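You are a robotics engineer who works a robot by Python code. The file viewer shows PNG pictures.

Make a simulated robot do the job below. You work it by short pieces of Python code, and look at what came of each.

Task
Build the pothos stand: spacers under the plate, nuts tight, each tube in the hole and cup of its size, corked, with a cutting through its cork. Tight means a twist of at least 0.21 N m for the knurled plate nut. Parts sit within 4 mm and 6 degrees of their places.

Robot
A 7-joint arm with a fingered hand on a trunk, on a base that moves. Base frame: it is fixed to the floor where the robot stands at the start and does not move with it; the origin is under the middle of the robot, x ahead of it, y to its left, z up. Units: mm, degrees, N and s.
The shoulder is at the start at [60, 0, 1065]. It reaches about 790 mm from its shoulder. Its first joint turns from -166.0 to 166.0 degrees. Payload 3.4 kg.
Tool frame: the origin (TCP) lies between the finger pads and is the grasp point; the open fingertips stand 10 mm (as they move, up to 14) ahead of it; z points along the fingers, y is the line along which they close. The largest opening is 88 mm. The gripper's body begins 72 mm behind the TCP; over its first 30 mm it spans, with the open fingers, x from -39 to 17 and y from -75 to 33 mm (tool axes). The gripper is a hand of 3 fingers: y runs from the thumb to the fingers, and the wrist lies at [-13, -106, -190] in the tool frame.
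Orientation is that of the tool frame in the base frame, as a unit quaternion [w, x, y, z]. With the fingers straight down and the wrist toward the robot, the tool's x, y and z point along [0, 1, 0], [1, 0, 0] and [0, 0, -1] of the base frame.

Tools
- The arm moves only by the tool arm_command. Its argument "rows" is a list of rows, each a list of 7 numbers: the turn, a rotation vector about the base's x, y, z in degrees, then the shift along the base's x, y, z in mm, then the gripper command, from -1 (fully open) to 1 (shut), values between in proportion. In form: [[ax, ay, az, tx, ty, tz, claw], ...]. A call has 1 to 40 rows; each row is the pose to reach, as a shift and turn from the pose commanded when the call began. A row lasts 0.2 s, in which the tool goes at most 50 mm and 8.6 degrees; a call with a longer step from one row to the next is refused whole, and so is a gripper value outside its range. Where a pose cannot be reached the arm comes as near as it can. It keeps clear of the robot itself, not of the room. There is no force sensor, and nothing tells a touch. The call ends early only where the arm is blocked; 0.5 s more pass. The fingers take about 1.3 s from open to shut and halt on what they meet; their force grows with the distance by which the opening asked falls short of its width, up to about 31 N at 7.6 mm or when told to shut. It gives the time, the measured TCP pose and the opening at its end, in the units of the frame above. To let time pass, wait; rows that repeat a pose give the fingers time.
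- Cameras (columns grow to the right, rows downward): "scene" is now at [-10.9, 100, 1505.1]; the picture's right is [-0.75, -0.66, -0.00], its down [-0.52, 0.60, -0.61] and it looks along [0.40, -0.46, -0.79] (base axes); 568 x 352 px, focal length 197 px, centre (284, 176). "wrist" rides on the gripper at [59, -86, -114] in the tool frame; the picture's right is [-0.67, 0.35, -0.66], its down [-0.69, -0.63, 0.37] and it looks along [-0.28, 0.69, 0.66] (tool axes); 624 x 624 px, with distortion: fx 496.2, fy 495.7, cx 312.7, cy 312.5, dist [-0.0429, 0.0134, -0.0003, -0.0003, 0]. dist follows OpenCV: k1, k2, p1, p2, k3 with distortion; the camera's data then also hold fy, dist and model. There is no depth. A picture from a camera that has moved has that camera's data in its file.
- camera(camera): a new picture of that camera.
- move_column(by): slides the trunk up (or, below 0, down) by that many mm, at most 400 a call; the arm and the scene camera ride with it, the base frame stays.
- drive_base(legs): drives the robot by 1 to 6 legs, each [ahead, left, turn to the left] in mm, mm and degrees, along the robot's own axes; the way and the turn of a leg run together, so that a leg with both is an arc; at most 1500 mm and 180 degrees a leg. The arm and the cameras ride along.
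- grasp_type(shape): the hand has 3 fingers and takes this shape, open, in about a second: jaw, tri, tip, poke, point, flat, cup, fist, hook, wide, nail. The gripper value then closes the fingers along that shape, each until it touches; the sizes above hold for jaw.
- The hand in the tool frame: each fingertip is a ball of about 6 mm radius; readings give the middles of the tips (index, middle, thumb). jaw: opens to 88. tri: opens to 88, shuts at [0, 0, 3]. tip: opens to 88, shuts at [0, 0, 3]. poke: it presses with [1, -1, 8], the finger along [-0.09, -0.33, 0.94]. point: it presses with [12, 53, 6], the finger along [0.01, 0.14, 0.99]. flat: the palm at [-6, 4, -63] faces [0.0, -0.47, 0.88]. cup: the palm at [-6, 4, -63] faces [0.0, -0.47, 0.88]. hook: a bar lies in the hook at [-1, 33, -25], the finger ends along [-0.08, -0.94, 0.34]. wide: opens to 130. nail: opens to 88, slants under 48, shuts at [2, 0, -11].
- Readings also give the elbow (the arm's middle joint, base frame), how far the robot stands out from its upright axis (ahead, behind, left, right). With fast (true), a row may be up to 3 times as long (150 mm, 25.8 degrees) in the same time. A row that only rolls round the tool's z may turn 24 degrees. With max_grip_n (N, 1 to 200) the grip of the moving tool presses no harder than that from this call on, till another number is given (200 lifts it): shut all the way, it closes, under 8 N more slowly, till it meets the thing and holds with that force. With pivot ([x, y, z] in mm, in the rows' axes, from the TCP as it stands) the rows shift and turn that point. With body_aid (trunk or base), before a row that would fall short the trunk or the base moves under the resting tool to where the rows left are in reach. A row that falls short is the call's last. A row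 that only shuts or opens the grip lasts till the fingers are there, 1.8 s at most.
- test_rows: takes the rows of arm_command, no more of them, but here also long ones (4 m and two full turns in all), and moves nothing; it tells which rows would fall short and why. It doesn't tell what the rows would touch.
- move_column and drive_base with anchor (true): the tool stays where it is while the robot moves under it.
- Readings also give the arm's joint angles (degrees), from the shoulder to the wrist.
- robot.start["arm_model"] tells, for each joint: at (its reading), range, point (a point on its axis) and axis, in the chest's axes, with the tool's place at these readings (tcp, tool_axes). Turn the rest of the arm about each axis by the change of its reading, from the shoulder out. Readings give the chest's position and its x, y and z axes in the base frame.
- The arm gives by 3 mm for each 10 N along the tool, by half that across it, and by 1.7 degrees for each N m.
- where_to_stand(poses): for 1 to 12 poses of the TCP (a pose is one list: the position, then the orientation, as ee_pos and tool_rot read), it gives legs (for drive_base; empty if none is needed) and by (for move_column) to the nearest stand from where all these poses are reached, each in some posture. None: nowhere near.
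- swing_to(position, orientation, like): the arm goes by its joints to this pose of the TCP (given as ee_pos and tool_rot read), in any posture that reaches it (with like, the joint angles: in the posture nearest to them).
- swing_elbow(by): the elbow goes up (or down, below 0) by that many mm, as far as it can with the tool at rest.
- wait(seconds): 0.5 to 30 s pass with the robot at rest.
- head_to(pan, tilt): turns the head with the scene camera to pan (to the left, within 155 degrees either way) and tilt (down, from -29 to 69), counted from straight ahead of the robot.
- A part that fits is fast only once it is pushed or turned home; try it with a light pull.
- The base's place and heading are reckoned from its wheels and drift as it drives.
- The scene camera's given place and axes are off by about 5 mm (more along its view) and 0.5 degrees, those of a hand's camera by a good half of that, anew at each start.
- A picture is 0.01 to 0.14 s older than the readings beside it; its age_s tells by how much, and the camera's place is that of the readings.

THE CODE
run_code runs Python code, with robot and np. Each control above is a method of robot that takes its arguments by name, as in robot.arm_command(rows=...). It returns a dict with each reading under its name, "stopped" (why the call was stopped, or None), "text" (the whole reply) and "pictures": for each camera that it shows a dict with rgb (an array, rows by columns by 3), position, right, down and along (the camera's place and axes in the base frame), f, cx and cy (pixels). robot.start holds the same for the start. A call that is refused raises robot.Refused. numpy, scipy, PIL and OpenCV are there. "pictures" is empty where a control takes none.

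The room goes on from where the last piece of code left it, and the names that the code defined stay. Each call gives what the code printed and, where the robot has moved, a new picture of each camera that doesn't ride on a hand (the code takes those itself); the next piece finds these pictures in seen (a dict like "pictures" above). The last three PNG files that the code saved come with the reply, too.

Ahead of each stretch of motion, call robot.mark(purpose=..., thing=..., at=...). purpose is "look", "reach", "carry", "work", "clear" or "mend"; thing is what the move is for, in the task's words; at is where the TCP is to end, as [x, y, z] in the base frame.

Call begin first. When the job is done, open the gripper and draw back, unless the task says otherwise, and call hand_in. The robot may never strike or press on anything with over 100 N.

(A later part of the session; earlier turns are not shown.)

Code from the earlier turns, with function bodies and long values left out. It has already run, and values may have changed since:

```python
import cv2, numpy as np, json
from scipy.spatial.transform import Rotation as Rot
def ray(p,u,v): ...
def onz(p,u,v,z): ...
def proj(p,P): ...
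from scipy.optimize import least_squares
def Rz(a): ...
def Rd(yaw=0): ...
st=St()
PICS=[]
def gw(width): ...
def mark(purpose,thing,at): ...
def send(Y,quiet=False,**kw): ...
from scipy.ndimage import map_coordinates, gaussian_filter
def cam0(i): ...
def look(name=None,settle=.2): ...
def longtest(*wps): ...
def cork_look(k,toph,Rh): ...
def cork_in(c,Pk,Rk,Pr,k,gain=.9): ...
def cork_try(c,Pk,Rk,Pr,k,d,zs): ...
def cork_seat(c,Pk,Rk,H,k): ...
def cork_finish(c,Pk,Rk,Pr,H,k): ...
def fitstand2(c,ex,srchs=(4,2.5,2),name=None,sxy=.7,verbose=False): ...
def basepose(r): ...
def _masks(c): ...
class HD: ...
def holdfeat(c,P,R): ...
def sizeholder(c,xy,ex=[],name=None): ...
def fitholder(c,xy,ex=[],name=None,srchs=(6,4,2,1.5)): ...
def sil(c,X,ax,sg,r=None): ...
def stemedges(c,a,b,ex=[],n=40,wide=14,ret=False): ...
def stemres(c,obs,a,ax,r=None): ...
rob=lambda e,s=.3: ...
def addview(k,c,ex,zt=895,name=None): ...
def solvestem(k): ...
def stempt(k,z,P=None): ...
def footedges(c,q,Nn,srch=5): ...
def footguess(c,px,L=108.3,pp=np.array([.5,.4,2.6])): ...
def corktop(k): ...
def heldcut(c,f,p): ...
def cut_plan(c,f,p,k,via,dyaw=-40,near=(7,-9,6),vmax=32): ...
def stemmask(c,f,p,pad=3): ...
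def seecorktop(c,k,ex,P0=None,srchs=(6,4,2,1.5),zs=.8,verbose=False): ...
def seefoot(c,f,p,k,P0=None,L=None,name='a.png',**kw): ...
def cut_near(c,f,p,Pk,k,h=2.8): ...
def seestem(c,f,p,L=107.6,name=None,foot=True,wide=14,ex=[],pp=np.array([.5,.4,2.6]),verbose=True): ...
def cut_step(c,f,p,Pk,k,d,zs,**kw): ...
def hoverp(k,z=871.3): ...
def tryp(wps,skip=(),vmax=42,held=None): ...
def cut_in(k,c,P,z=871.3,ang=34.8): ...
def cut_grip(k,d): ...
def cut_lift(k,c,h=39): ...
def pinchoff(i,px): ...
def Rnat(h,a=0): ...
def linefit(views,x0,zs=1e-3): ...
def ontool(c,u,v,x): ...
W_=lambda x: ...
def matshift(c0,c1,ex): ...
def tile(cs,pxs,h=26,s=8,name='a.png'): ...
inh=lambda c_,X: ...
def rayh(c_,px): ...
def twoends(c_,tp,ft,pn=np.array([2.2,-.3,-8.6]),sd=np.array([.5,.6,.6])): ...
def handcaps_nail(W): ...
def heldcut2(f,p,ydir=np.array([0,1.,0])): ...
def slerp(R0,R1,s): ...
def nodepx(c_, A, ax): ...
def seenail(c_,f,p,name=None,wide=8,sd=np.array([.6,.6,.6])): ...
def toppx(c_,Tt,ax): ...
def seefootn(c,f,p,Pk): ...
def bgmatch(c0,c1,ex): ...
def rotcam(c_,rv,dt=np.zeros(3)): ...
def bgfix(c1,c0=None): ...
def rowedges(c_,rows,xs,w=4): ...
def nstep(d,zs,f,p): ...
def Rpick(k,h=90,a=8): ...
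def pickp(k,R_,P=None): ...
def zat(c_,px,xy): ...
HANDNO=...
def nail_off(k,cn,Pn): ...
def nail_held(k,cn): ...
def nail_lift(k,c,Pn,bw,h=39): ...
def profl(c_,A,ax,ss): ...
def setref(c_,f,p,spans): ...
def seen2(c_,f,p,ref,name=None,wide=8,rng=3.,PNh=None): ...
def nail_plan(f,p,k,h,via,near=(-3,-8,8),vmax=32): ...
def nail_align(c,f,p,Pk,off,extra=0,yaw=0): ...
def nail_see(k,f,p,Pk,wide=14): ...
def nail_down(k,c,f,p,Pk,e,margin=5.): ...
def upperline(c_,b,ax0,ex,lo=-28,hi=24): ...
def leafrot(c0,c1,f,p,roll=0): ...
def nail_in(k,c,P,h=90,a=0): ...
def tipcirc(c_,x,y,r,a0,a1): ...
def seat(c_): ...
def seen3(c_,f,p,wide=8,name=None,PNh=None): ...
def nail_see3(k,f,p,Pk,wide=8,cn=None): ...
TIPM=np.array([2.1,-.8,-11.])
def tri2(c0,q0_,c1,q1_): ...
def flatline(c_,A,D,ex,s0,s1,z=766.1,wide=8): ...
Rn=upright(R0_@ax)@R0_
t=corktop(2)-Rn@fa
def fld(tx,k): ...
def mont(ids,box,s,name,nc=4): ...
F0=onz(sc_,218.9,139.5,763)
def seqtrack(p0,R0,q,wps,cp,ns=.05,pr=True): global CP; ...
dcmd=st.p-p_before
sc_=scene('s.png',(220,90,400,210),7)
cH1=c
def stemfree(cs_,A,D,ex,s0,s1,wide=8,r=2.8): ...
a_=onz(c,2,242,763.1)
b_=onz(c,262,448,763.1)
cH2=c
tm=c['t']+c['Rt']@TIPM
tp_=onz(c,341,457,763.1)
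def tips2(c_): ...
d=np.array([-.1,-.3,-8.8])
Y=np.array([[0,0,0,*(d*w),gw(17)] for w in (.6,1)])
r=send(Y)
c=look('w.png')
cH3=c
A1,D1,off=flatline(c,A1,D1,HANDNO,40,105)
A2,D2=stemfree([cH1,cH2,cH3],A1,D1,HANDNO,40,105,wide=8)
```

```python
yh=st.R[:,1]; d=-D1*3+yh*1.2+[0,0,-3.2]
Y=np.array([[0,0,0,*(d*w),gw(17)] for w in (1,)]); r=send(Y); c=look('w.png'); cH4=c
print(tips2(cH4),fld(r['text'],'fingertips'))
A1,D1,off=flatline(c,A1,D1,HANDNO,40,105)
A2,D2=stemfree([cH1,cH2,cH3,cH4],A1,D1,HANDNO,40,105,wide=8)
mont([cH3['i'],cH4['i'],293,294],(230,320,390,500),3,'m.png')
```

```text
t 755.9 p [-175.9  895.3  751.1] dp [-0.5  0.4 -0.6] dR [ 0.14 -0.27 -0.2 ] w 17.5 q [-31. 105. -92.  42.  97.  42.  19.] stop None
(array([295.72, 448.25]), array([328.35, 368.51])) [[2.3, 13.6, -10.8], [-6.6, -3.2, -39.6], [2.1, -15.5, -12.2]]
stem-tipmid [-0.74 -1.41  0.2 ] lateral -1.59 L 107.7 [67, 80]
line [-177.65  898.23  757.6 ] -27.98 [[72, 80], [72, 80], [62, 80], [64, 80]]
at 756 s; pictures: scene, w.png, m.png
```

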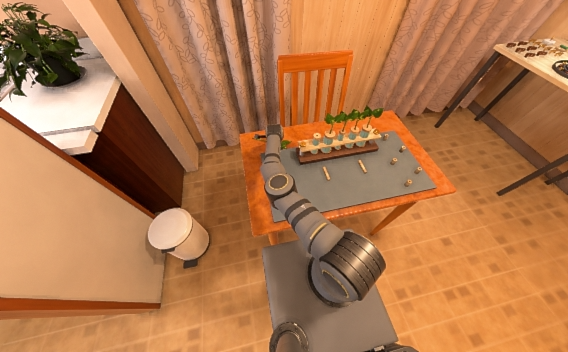

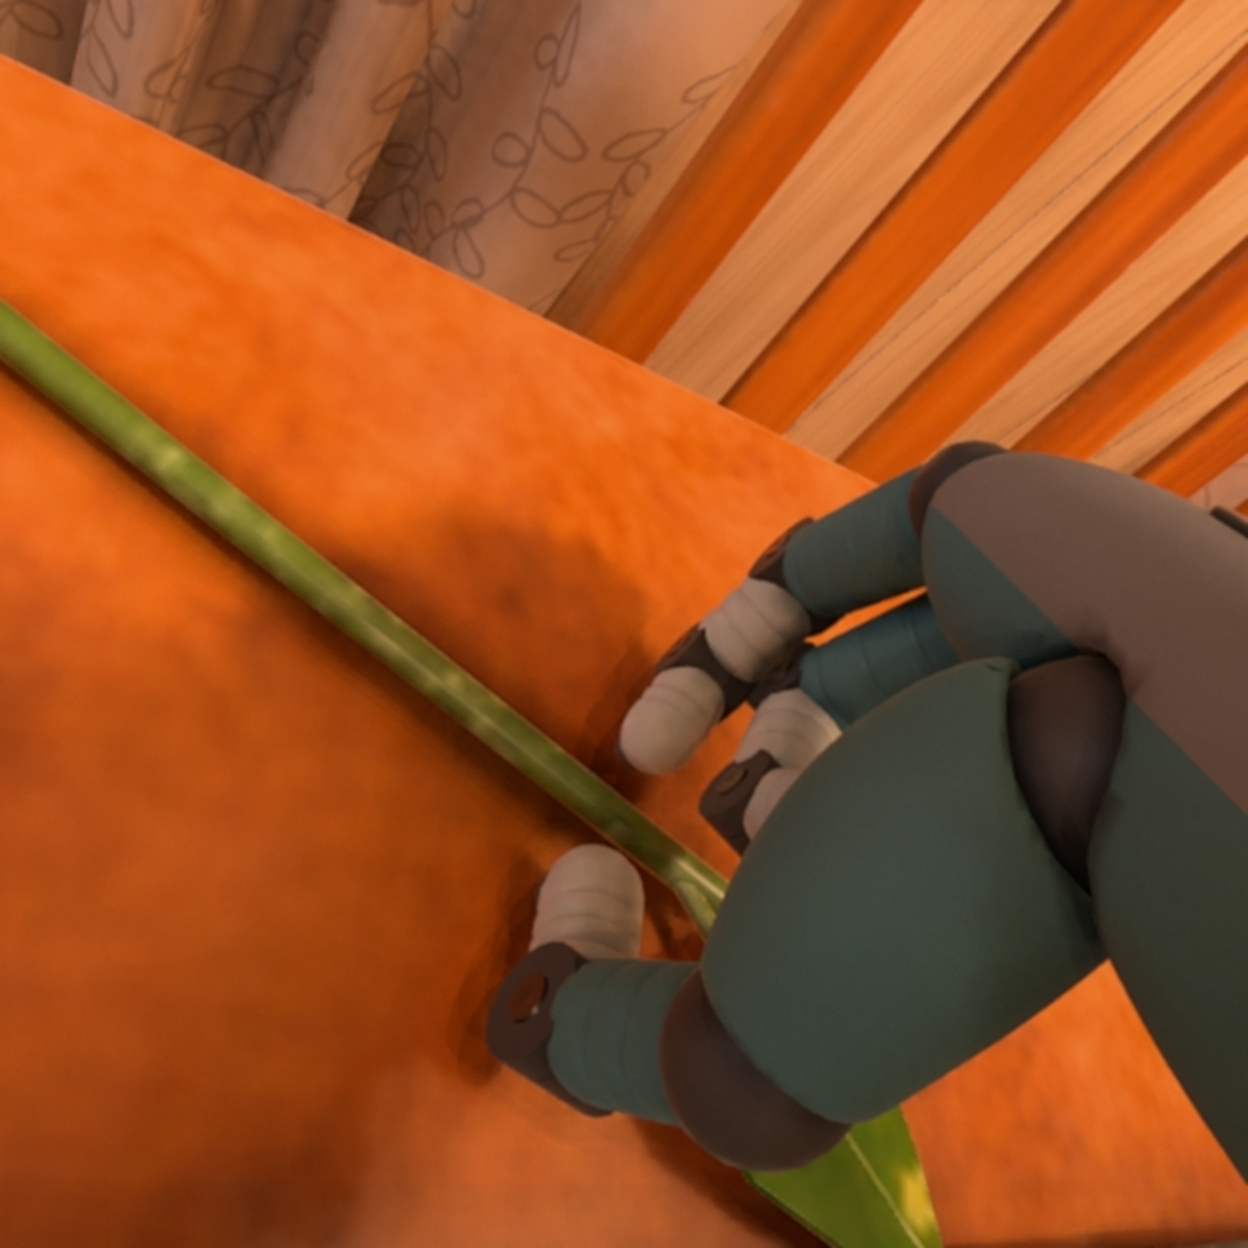

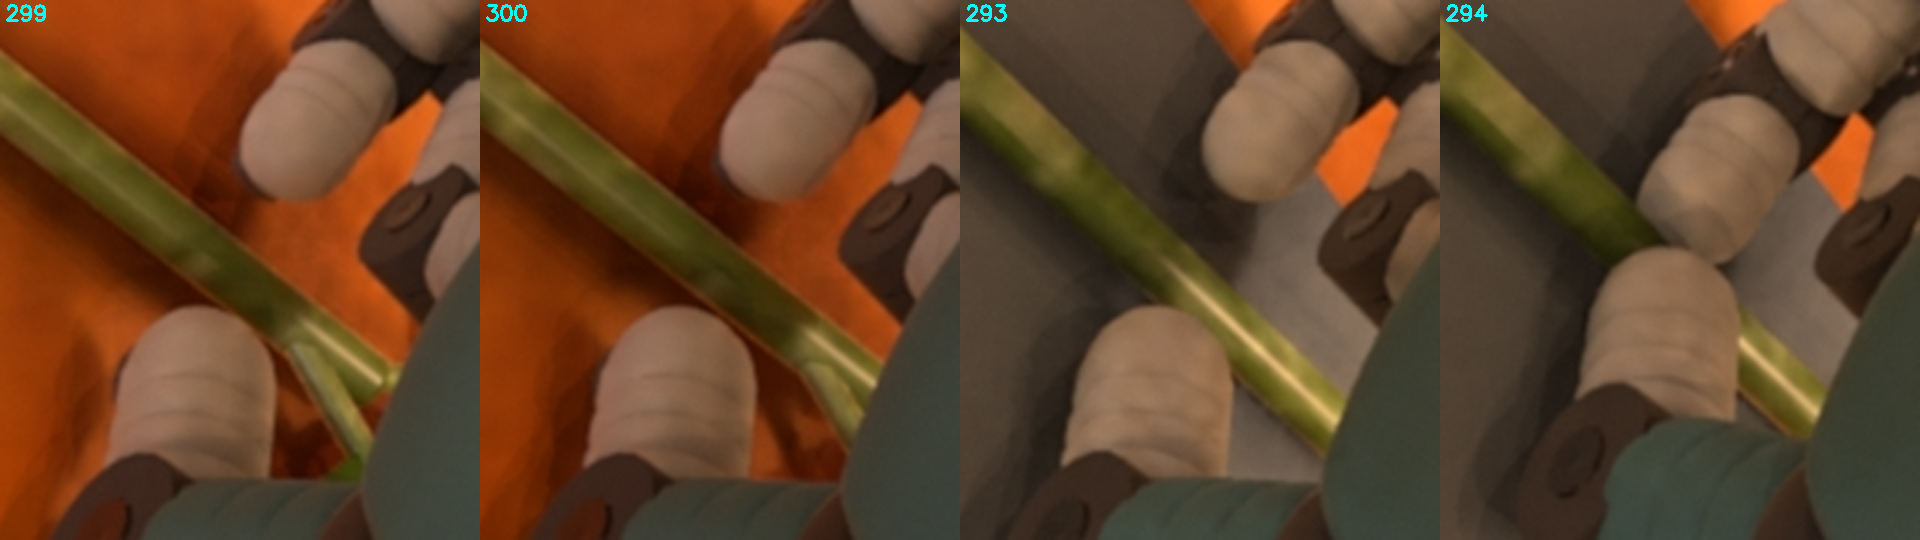

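```python
d=yh*1.3+[0,0,-3.2]
Y=np.array([[0,0,0,*d,gw(17)]]); r=send(Y); c=look('w.png'); cH5=c
print(tips2(cH5),fld(r['text'],'fingertips'))
A2,D2,off=flatline(c,A2,D2,HANDNO,40,105)
A3,D3=stemfree([cH1,cH2,cH3,cH4,cH5],A2,D2,HANDNO,40,105,wide=8)
mont([cH4['i'],cH5['i'],293,244],(230,320,390,500),3,'m.png')
def rel2(c0,c1):
    # camera shift from table texture
    g0=c0['rgb'][...,1].astype(np.float32); g1=c1['rgb'][...,1].astype(np.float32); hp=lambda g:cv2.GaussianBlur(g,(0,0),1.5)-cv2.GaussianBlur(g,(0,0),8)
    out=[]
    for (x,y) in ((60,130),(170,190),(260,230),(60,290),(60,430),(150,520),(520,590),(380,270)):
        T_=hp(g0)[y-22:y+22,x-22:x+22]; S_=hp(g1)[max(y-40,0):y+40,x-40:x+40]; m=cv2.matchTemplate(S_,T_,cv2.TM_CCOEFF_NORMED); j=np.unravel_index(m.argmax(),m.shape); out.append((j[1]-18,j[0]-18,round(float(m.max()),2)))
    return out
print(rel2(cH3,cH4)); print(rel2(cH4,cH5))
```

```text
t 756.5 p [-174.4  896.4  747.1] dp [ 0.5  0.3 -1.4] dR [ 0.14 -0.27 -0.2 ] w 17.5 q [-30. 105. -92.  41.  97.  42.  20.] stop None
(array([295.83, 448.17]), array([328.3 , 368.63])) [[2.3, 13.6, -10.8], [-6.6, -3.2, -39.6], [2.1, -15.5, -12.2]]
stem-tipmid [ 0.49  0.94 -1.52] lateral 1.05 L 108.0 [55, 80]
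line [-177.71  898.12  757.83] -27.94 [[73, 80], [69, 80], [62, 80], [59, 80], [59, 80]]
[(np.int64(6), np.int64(1), 0.99), (np.int64(8), np.int64(2), 0.98), (np.int64(8), np.int64(2), 0.97), (np.int64(8), np.int64(5), 0.97), (np.int64(9), np.int64(8), 0.94), (np.int64(11), np.int64(10), 0.88), (np.int64(12), np.int64(7), 0.94), (np.int64(0), np.int64(0), 0.99)]
[(np.int64(1), np.int64(-5), 0.99), (np.int64(2), np.int64(-4), 0.99), (np.int64(3), np.int64(-3), 0.98), (np.int64(1), np.int64(-3), 0.98), (np.int64(1), np.int64(0), 0.95), (np.int64(3), np.int64(3), 0.9), (np.int64(8), np.int64(3), 0.94), (np.int64(0), np.int64(0), 0.99)]
at 757 s; pictures: scene, w.png, m.png
```

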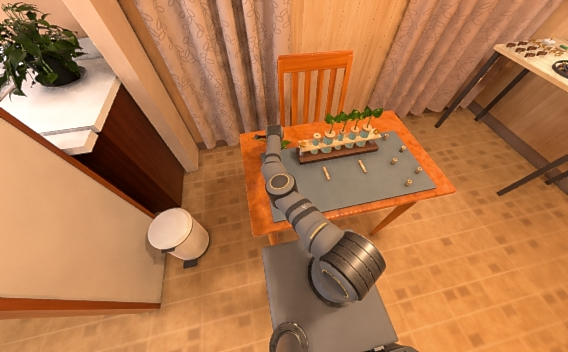

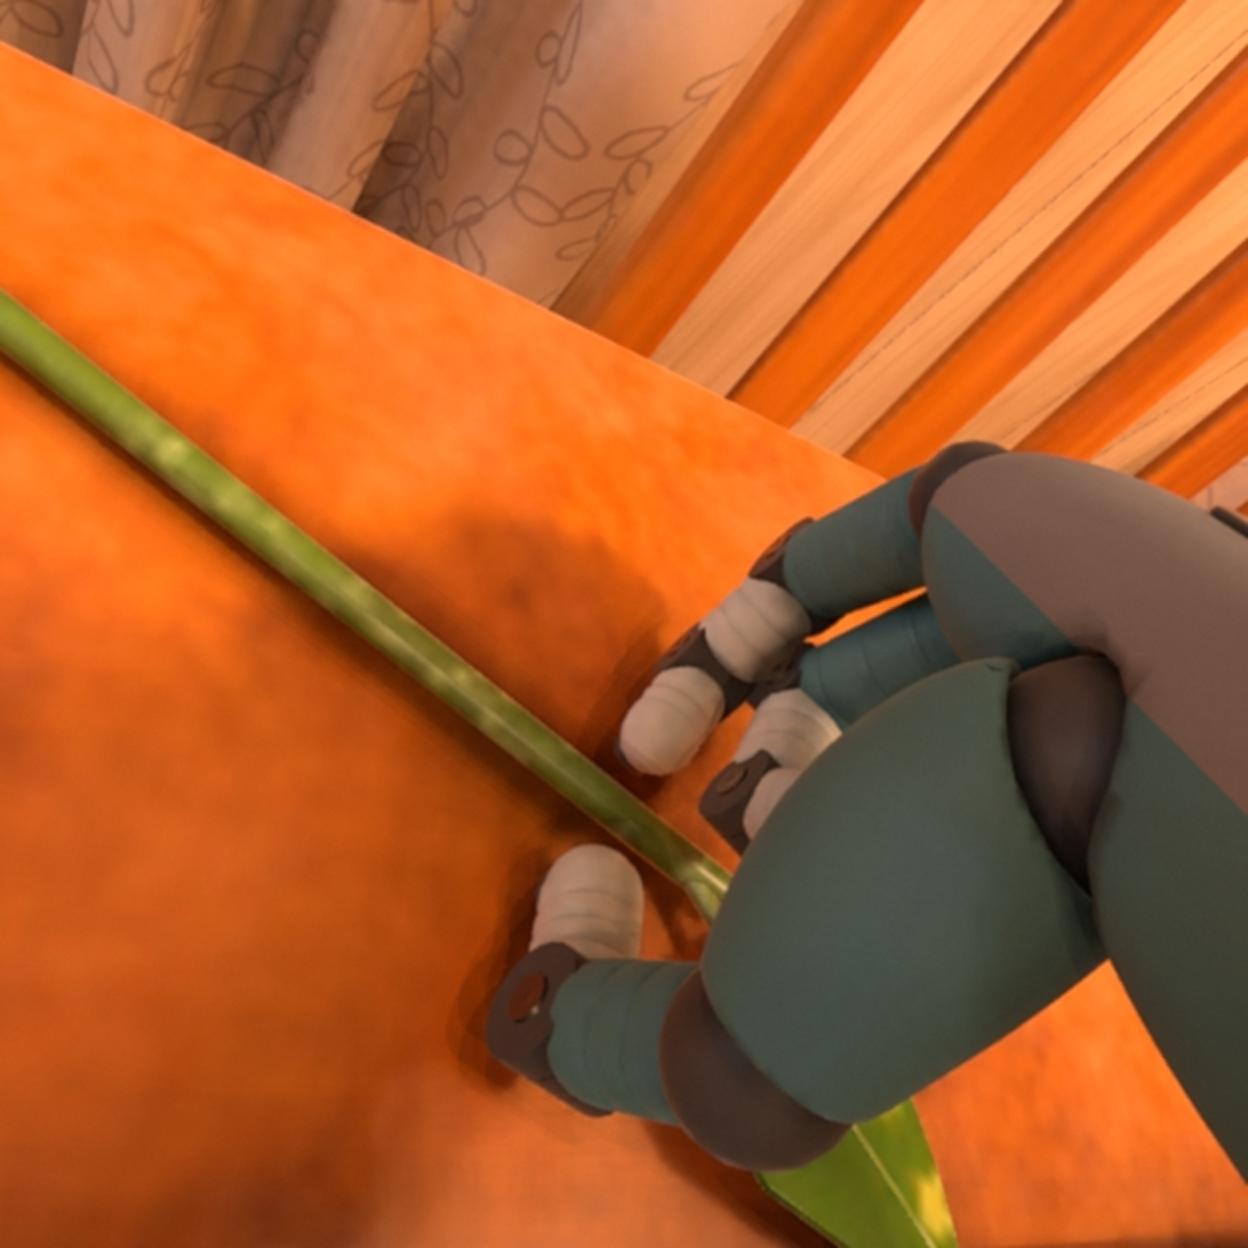

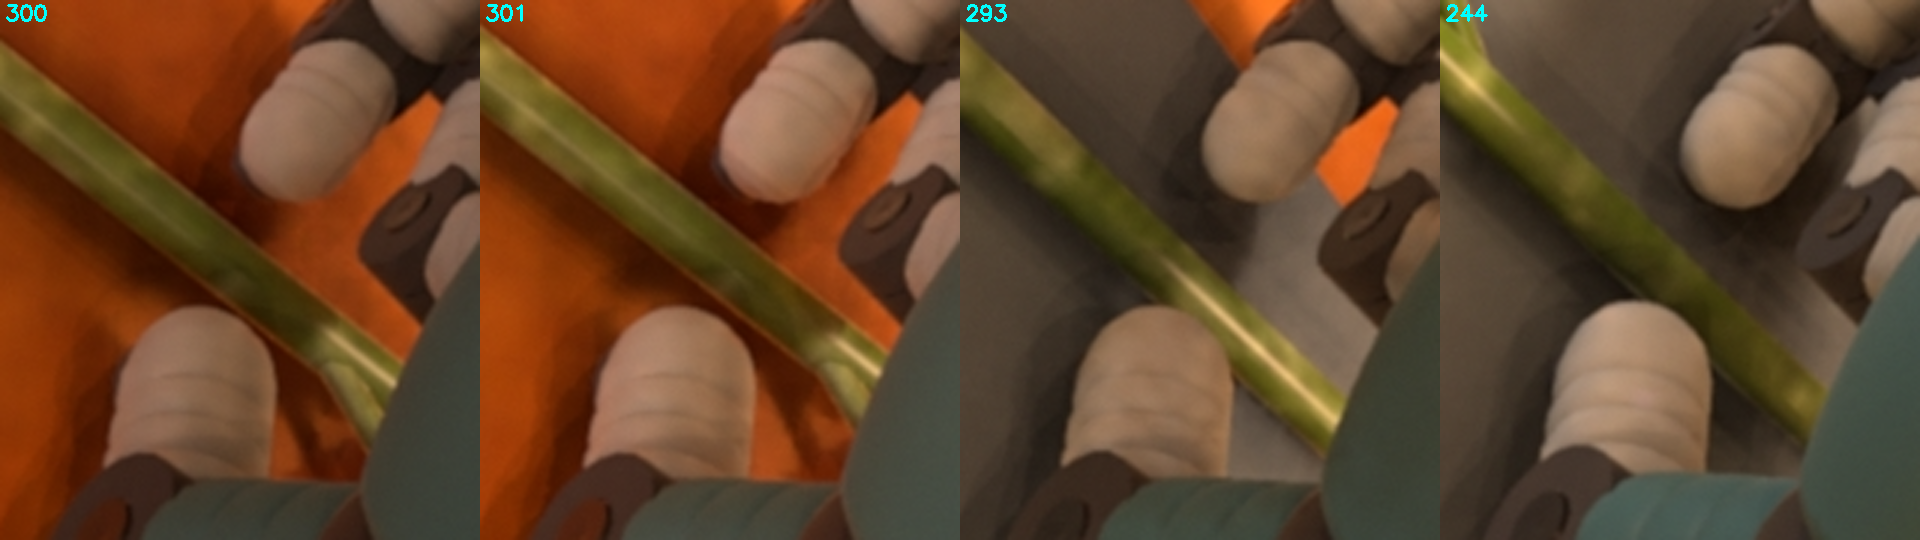

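```python
def planeflow(c0,c1,zt,pts,far,rad=16,srch=26):
    g0=c0['rgb'][...,1].astype(np.float32); g1=c1['rgb'][...,1].astype(np.float32); hp=lambda g:cv2.GaussianBlur(np.log(g+10),(0,0),1.)-cv2.GaussianBlur(np.log(g+10),(0,0),6)
    h0,h1=hp(g0),hp(g1); O=[]
    for kind,L_ in ((0,pts),(1,far)):
        for (x,y) in L_:
            o,d=ray(c0,x,y); X=o+d*(zt-o[2])/d[2] if kind==0 else o+d*(1500-o[1])/d[1]
            # warp picture 1 into picture 0 by the plane, then match
            gx,gy=np.meshgrid(np.arange(x-srch,x+srch+1.),np.arange(y-srch,y+srch+1.)); ds=np.array([ray(c0,a,b)[1] for a,b in ((x-srch,y-srch),(x+srch,y-srch),(x+srch,y+srch),(x-srch,y+srch))])
            Xs=o+ds*(((zt-o[2])/ds[:,2]) if kind==0 else ((1500-o[1])/ds[:,1]))[:,None]; Hm=cv2.getPerspectiveTransform(np.float32([[0,0],[2*srch,0],[2*srch,2*srch],[0,2*srch]]),np.float32(proj(c1,Xs)))
            S_=cv2.warpPerspective(h1,Hm,(2*srch+1,2*srch+1),flags=cv2.INTER_LINEAR|cv2.WARP_INVERSE_MAP); T_=h0[y-rad:y+rad+1,x-rad:x+rad+1]; m=cv2.matchTemplate(S_,T_,cv2.TM_CCOEFF_NORMED); j=np.unravel_index(m.argmax(),m.shape)
            if m.max()<.7 or min(j)==0 or max(j)==m.shape[0]-1: continue
            sub=lambda a,b,c_:.5*(a-c_)/(a-2*b+c_); qx=j[1]+rad+sub(*m[j[0],j[1]-1:j[1]+2]); qy=j[0]+rad+sub(*m[j[0]-1:j[0]+2,j[1]])
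            O.append((kind,X,cv2.perspectiveTransform(np.float32([[[qx,qy]]]),Hm)[0,0]))
    X=np.array([o_[1] for o_ in O]); Q=np.array([o_[2] for o_ in O])
    def cam(x):
        k=dict(c1); Rr=Rot.from_rotvec(np.radians(x[3:])).as_matrix(); k['position']=c1['t']+x[:3]+Rr@(c1['position']-c1['t'])
        for a in ('right','down','along'): k[a]=Rr@c1[a]
        return k
    so=least_squares(lambda x:(proj(cam(x),X)-Q).ravel()/.3,np.zeros(6),loss='cauchy')
    print(c0['i'],c1['i'],'tcp moved',(c1['t']+so.x[:3]-c0['t']).round(2),'cmd',(PICS[c1['i']]['cp']-PICS[c0['i']]['cp']).round(2),'read',(PICS[c1['i']]['tp']-PICS[c0['i']]['tp']).round(2),'rot',so.x[3:].round(2),'n',sum(o_[0]==0 for o_ in O),sum(o_[0]==1 for o_ in O),'res',(np.median(np.abs(so.fun))*.3).round(2))
ptsT=[(40,110),(90,140),(140,170),(190,200),(240,215),(290,235),(340,240),(170,240),(40,270),(40,330),(90,330),(40,400),(110,400),(40,470),(120,480),(60,560),(160,560),(260,595),(520,585),(580,585)]
farP=[(60,30),(130,50),(200,60),(265,70),(215,100),(290,95),(330,40),(120,25),(250,25)]
for a,b in ((cH1,cH2),(cH2,cH3),(cH3,cH4),(cH4,cH5)): planeflow(a,b,755.,[(x,y+(70 if a is cH1 and y<250 else 25 if a is cH2 and y<250 else 0)) for x,y in ptsT],farP)
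```

```text
297 298 tcp moved [ -1.08   1.99 -23.9 ] cmd [  0.12   1.22 -28.07] read [ -0.6   3.  -25.1] rot [ 0.19 -0.08 -0.08] n 15 6 res 0.28
298 299 tcp moved [ 0.6  -0.95 -8.72] cmd [-0.1 -0.3 -8.8] read [ 2.35 -2.27 -8.3 ] rot [ 0.12  0.03 -0.  ] n 17 8 res 0.18
299 300 tcp moved [-1.81  2.31 -2.74] cmd [-2.1   2.46 -3.2 ] read [-3.17  3.45 -2.9 ] rot [-0.07 -0.    0.01] n 16 9 res 0.16
300 301 tcp moved [ 0.21  0.85 -2.86] cmd [ 0.61  1.15 -3.2 ] read [ 1.51  1.06 -4.  ] rot [0.06 0.01 0.  ] n 18 9 res 0.13
at 757 s; pictures: none, as the robot has not moved
```

```python
def fshift(i,j,box):
    a=PICS[i]['rgb'][...,2].astype(np.float32); b=PICS[j]['rgb'][...,2].astype(np.float32); x0,y0,x1,y1=box
    m=cv2.matchTemplate(b[y0-8:y1+8,x0-8:x1+8],a[y0:y1,x0:x1],cv2.TM_CCOEFF_NORMED); k=np.unravel_index(m.argmax(),m.shape); sub=lambda a,b,c_:.5*(a-c_)/(a-2*b+c_)
    try: return round(k[1]-8+sub(*m[k[0],k[1]-1:k[1]+2]),2),round(k[0]-8+sub(*m[k[0]-1:k[0]+2,k[1]]),2),round(float(m.max()),2)
    except Exception: return None
for i,j in ((243,244),(297,298),(298,299),(299,300),(300,301),(288,289)):
    print(i,j,'index',fshift(i,j,(312,335,362,385)),'thumb',fshift(i,j,(266,425,322,490)),(PICS[j]['cp']-PICS[i]['cp']).round(1),(PICS[j]['tp']-PICS[i]['tp']).round(1))
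# thickness of the mat from its near edge in the scene picture
I=sc_['rgb'].astype(float); us=np.linspace(-60,380,120)
prof=[]
for dv in np.arange(-20,21,2.):
    Q=proj(sc_,np.c_[us,np.full(120,484.+dv)-0.0076*(us+194),np.full(120,763.3)]); prof.append([map_coordinates(I[...,k],[Q[:,1],Q[:,0]],order=1).mean() for k in range(3)])
print(np.c_[np.arange(-20,21,2.),np.round(prof)])
```

```text
243 244 index (np.float64(0.86), np.float64(0.19), 0.92) thumb (np.float64(0.21), np.float64(0.09), 0.99) [ 2.  -0.5 -5.6] [ 1.5 -0.8 -5. ]
297 298 index (np.float64(0.27), np.float64(0.18), 0.98) thumb (np.float64(0.1), np.float64(0.01), 0.97) [  0.1   1.2 -28.1] [ -0.6   3.  -25.1]
298 299 index (np.float64(0.2), np.float64(0.08), 0.99) thumb (np.float64(-0.31), np.float64(0.12), 0.97) [-0.1 -0.3 -8.8] [ 2.4 -2.3 -8.3]
299 300 index (np.float64(0.06), np.float64(0.01), 1.0) thumb (np.float64(0.04), np.float64(0.07), 0.99) [-2.1  2.5 -3.2] [-3.2  3.4 -2.9]
300 301 index (np.float64(0.08), np.float64(-0.04), 1.0) thumb (np.float64(0.05), np.float64(0.06), 1.0) [ 0.6  1.2 -3.2] [ 1.5  1.1 -4. ]
288 289 index (np.float64(-0.09), np.float64(-0.07), 0.83) thumb (np.float64(-0.02), np.float64(0.19), 0.95) [ 25.2  17.9 -56.9] [ 23.9  18.2 -57.4]
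[[-20. 228. 112.  44.]
 [-18. 225. 111.  44.]
 [-16. 222. 110.  46.]
 [-14. 216. 109.  48.]
 [-12. 205. 106.  50.]
 [-10. 187.  99.  49.]
 [ -8. 162.  86.  43.]
 [ -6. 139.  77.  40.]
 [ -4. 136.  87.  56.]
 [ -2. 149. 111.  84.]
 [  0. 160. 130. 105.]
 [  2. 161. 136. 111.]
 [  4. 159. 136. 112.]
 [  6. 157. 135. 111.]
 [  8. 156. 134. 110.]
 [ 10. 155. 134. 110.]
 [ 12. 155. 134. 110.]
 [ 14. 155. 134. 110.]
 [ 16. 155. 134. 109.]
 [ 18. 155. 133. 109.]
 [ 20. 154. 133. 109.]]
at 757 s; pictures: none, as the robot has not moved
```

```python
Y=np.array([[0,0,0,0,0,-1.6,gw(17)],[0,0,0,0,0,-1.6,1.]]); r=send(Y,max_grip_n=3); c=look('w.png'); cG=c
print(fld(r['text'],'fingertips')); planeflow(cH5,cG,755.,ptsT,farP)
try: seat(c)
except Exception as e_: print(e_)
mont([cH5['i'],cG['i'],294,245],(230,320,390,500),3,'m.png')
```

```text
t 758.3 p [-174.8  896.5  745.7] dp [ 0.1  0.4 -1.2] dR [ 0.14 -0.27 -0.2 ] w 2.4 q [-30. 105. -92.  41.  97.  42.  20.] stop None
[[2.9, 4.9, -10.0], [-7.2, -3.2, -43.7], [1.7, -10.2, -12.7]]
301 302 tcp moved [-0.08  0.09 -1.69] cmd [ 0.   0.  -1.6] read [-0.39  0.16 -1.4 ] rot [-0.01 -0.07  0.02] n 20 9 res 0.2
302 thumb [303.  429.4] index [315.8 387.5] off 0.25 px dist thumb,index 18.1 -23.1
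at 758 s; pictures: scene, w.png, m.png
```

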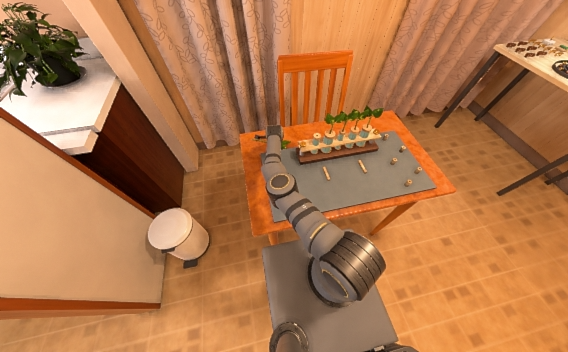

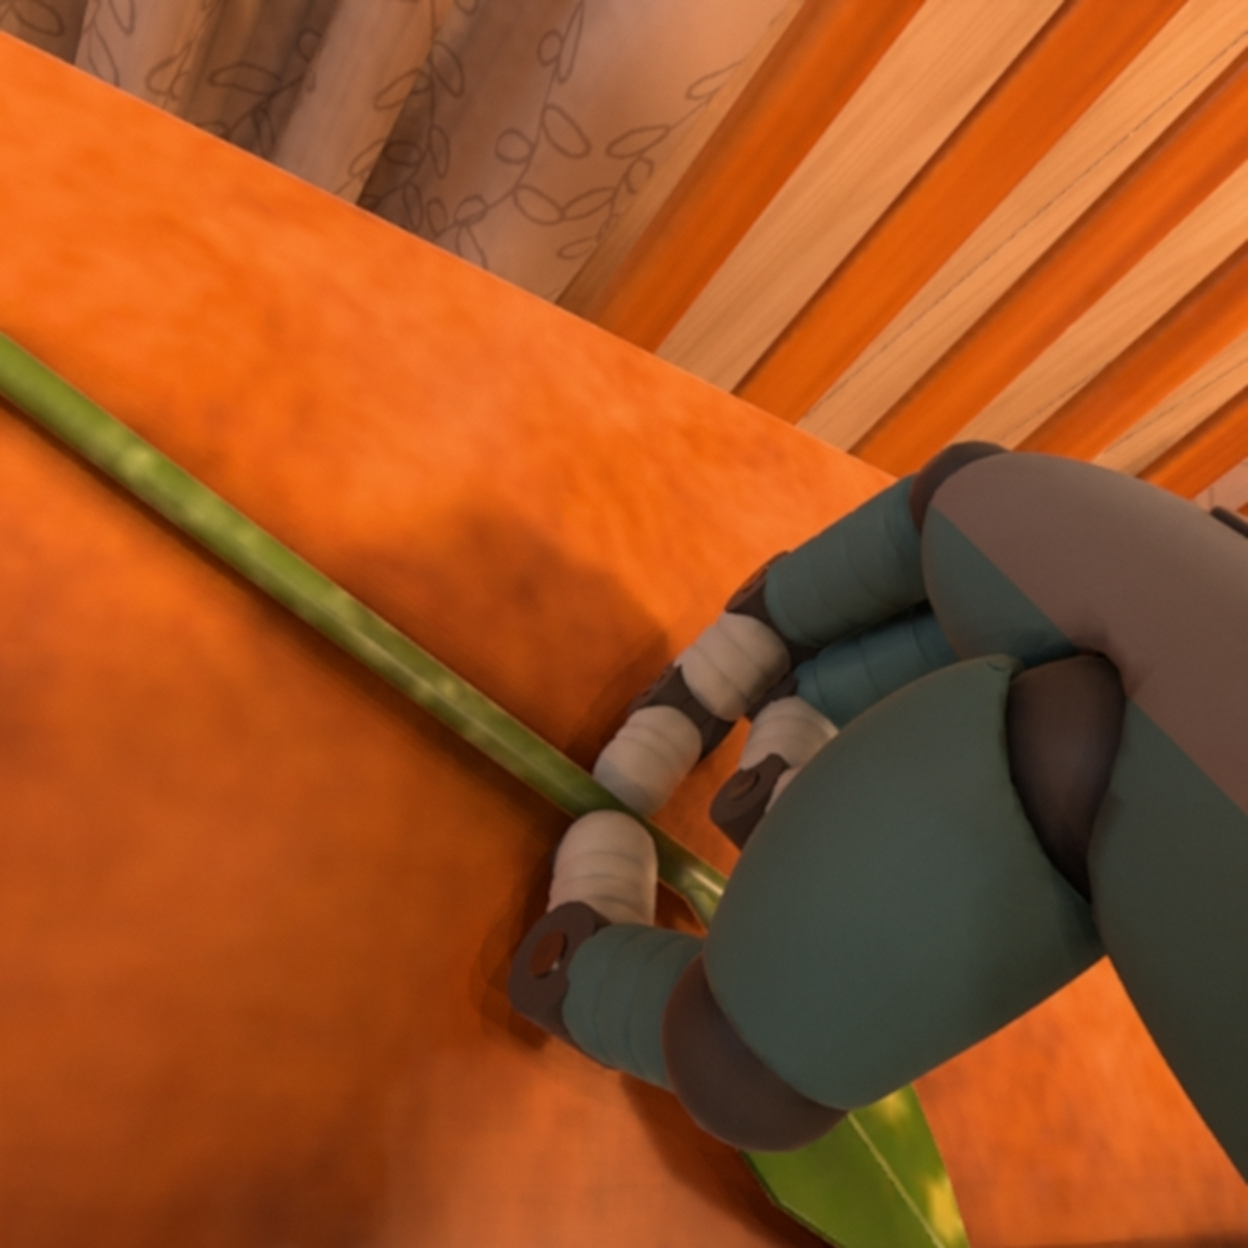

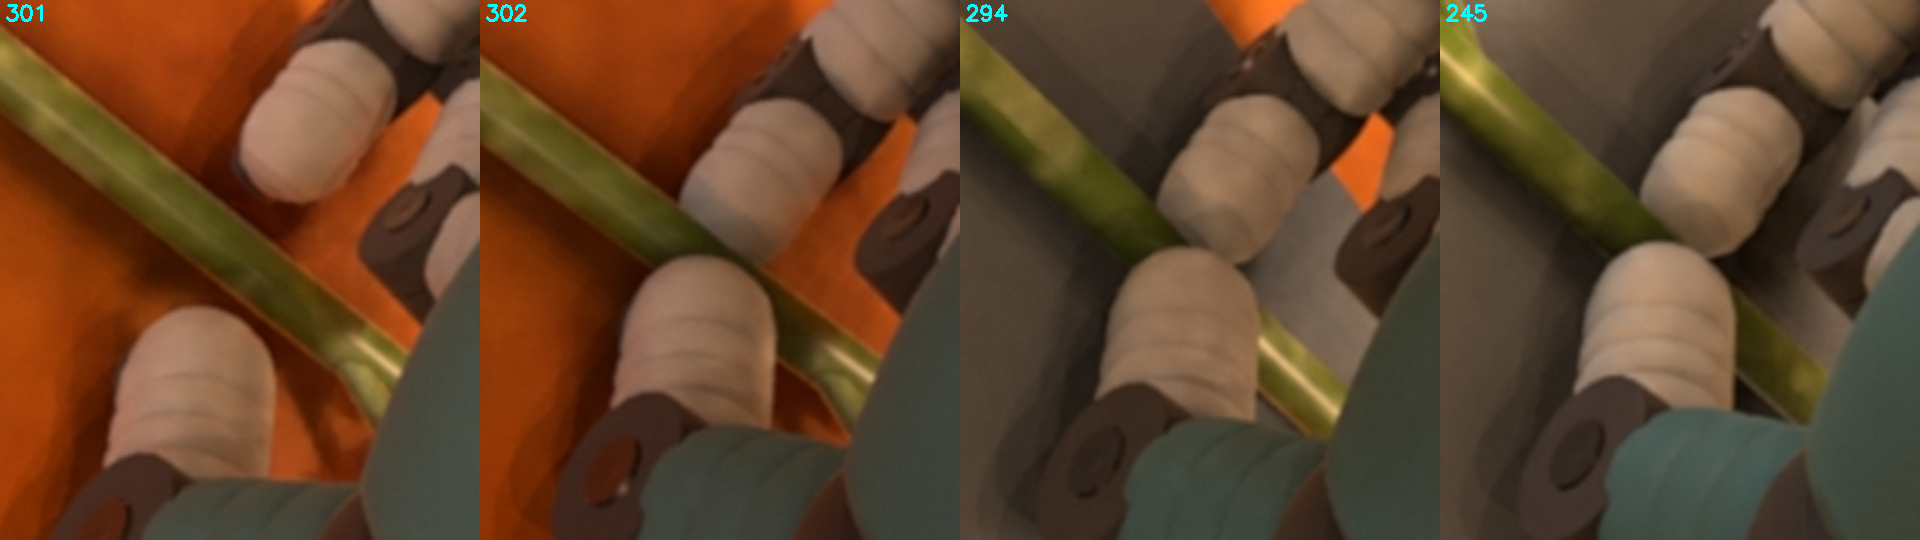

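```python
mark('mend','fallen cutting: bring it onto the mat and turn it round',[-195,650,765])
Y=np.array([[0,0,0,0,0,z,1.] for z in (6,14,22)]); r=send(Y); c=look('w.png'); cL=c
print(fld(r['text'],'fingertips')); seat(c)
mont([cG['i'],cL['i'],295,246],(230,320,390,500),3,'m.png')
```

```text
t 759.3 p [-174.4  898.1  767.5] dp [ 0.4  2.  -1.4] dR [ 0.31 -0.28 -0.1 ] w 2.4 q [-31. 105. -95.  43. 100.  45.  19.] stop None
[[2.9, 4.9, -10.0], [-7.2, -3.2, -43.7], [1.7, -10.2, -12.7]]
303 thumb [303.7 429.6] index [316.  387.6] off 0.64 px dist thumb,index 16.5 -24.5
at 759 s; pictures: scene, w.png, m.png
```

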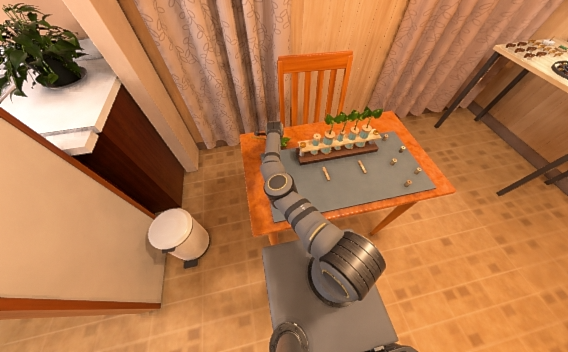

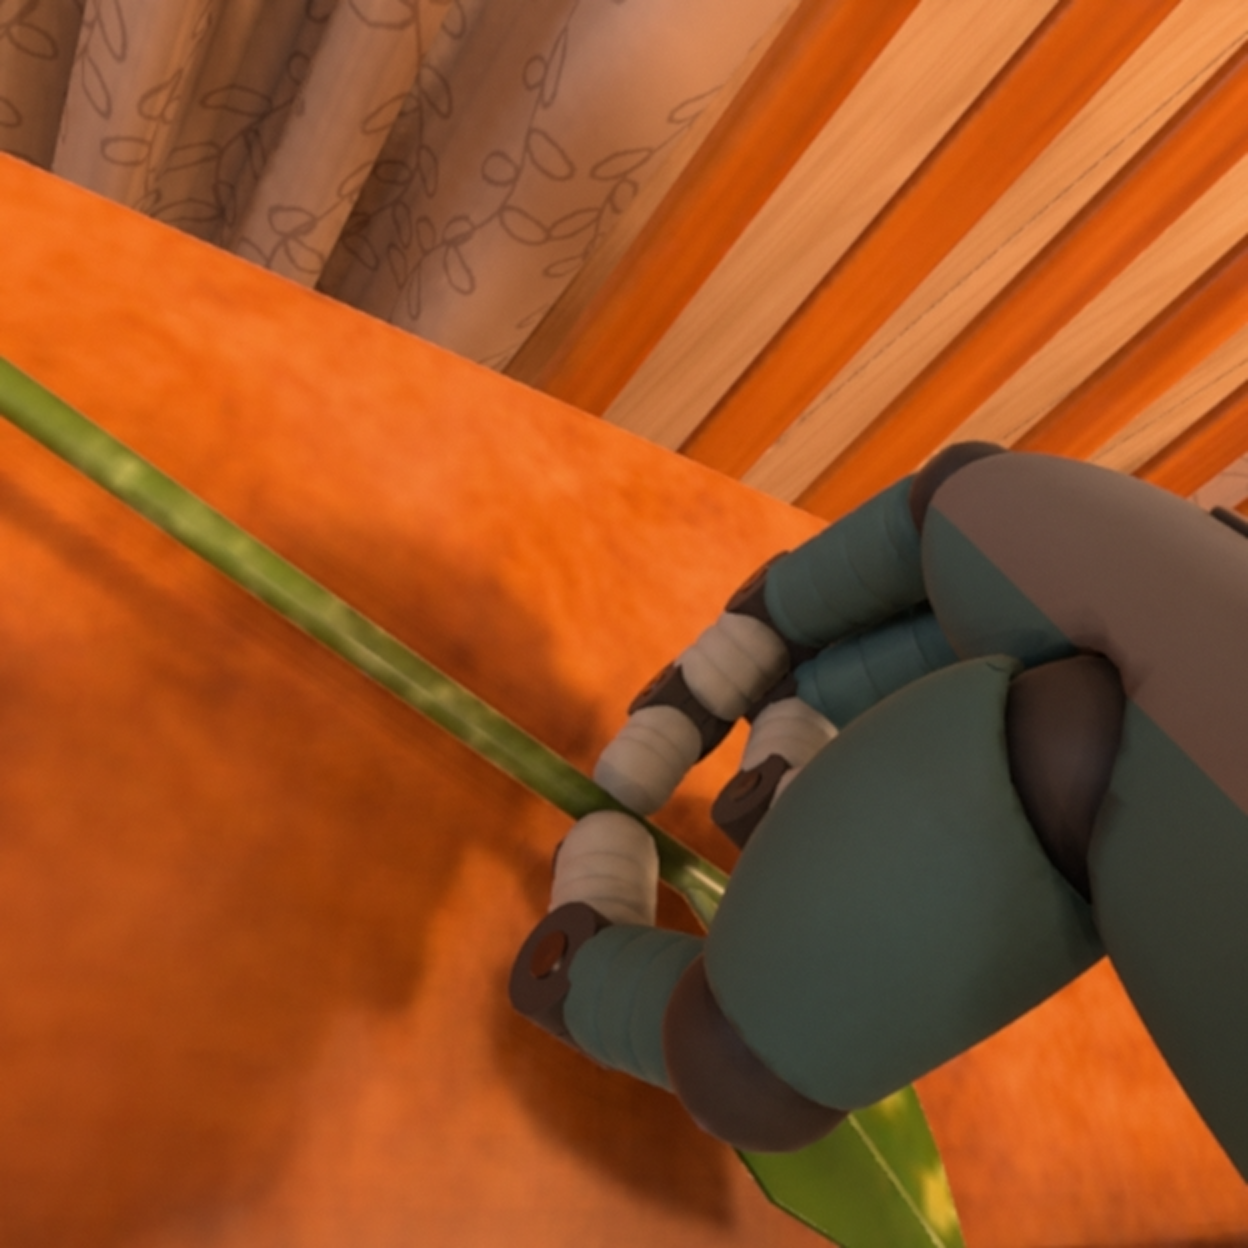

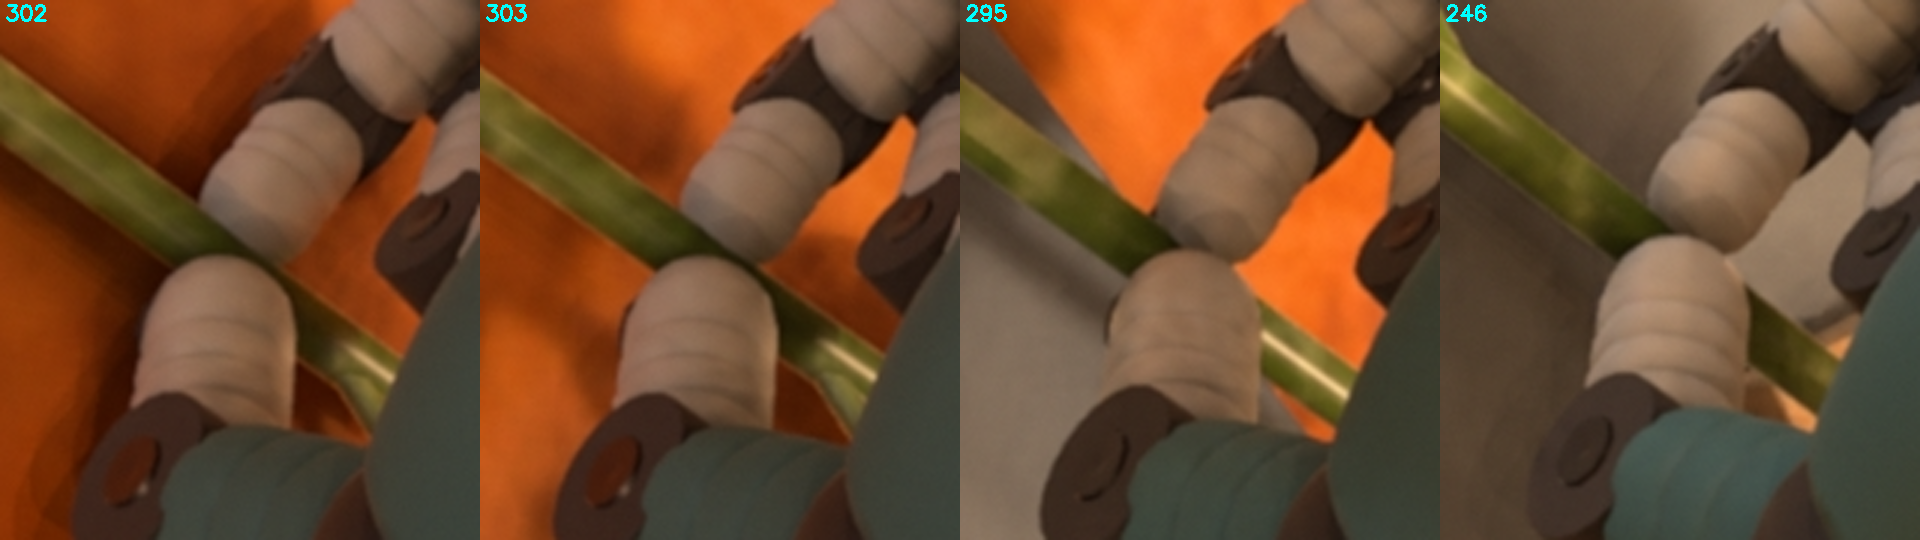

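```python
yw1=np.degrees(np.arctan2(-st.R[1,0],-st.R[0,0])); print(yw1)
R2=Rz(65-yw1)@st.R; p2=np.array([-195,655,st.p[2]-1])
fR=np.array([105,0,-9+105*np.tan(np.radians(9.5))]); pR=np.array([2.1,-2,-9.5])
held=heldcut2(fR,pR)
wps=[(st.p+[-22,-90,2],slerp(st.R,R2,.36),1.),(p2,R2,1.)]
Y=tryp(wps,held=held,vmax=30)
R3=Rd(65-180); print(longtest(*wps,(p2+[0,0,20],Rd(-25)),(p2,R3),(np.array([-120,720,960.]),slerp(R3,Rn,.6)),(t,Rn),(t+[0,0,-80],Rn)))
```

```text
-27.754825991720356
hand (17.2, 'mat', 'mprox', [-195.0, 655.0, 768.0]) | held (14.5, 'base', [-197.0, 768.0, 771.0])
13 every row is in reach fingertips at the last pose, as now bent (base frame): [[683.0, -68.0, 777.0], [687.0, -84.0, 809.0], [673.0, -79.0, 779.0]]
 q [ -41.   75.  -59.  100.  108.   84. -125.    0.] elbow max 100.0
every row is in reach
at 759 s; pictures: scene
```

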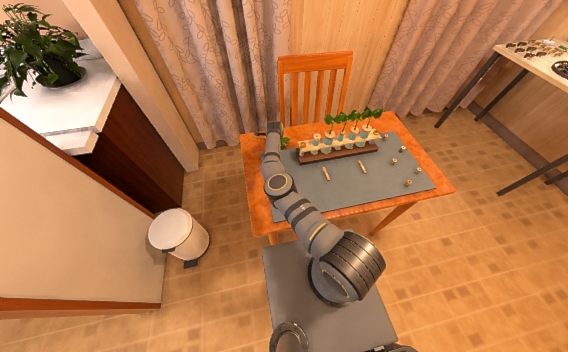

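```python
wps=[(st.p+[-30,-100,2],slerp(st.R,R2,.42),1.),(p2+[-3,0,0],R2,1.)]
Y=tryp(wps,held=held,vmax=30)
r=send(Y); c=look('w.png'); cM=c
print(fld(r['text'],'fingertips'),fld(r['text'],'elbow')); seat(c)
mont([cG['i'],cL['i'],cM['i'],272],(230,320,390,500),3,'m.png')
```

```text
hand (17.2, 'mat', 'mprox', [-198.0, 655.0, 768.0]) | held (21.8, 'base', [-205.0, 765.0, 771.0])
13 every row is in reach fingertips at the last pose, as now bent (base frame): [[684.0, -65.0, 777.0], [688.0, -81.0, 809.0], [674.0, -76.0, 779.0]]
 q [ -41.   75.  -59.  100.  108.   84. -125.    0.] elbow max 100.0
t 762.4 p [-197.5  654.5  767.6] dp [ 0.5 -0.5 -0.3] dR [ 0.2  -0.04 -0.31] w 2.4 q [ -49.   94.  -74.  100.  126.  100. -117.] stop None
[[2.5, 5.9, -11.2], [-7.2, -3.2, -43.7], [1.7, -10.2, -12.7]] [523.3, 111.9, 1038.4]
304 thumb [303.8 429.3] index [315.9 387.3] off 0.9 px dist thumb,index 15.3 -25.6
at 762 s; pictures: scene, w.png, m.png
```

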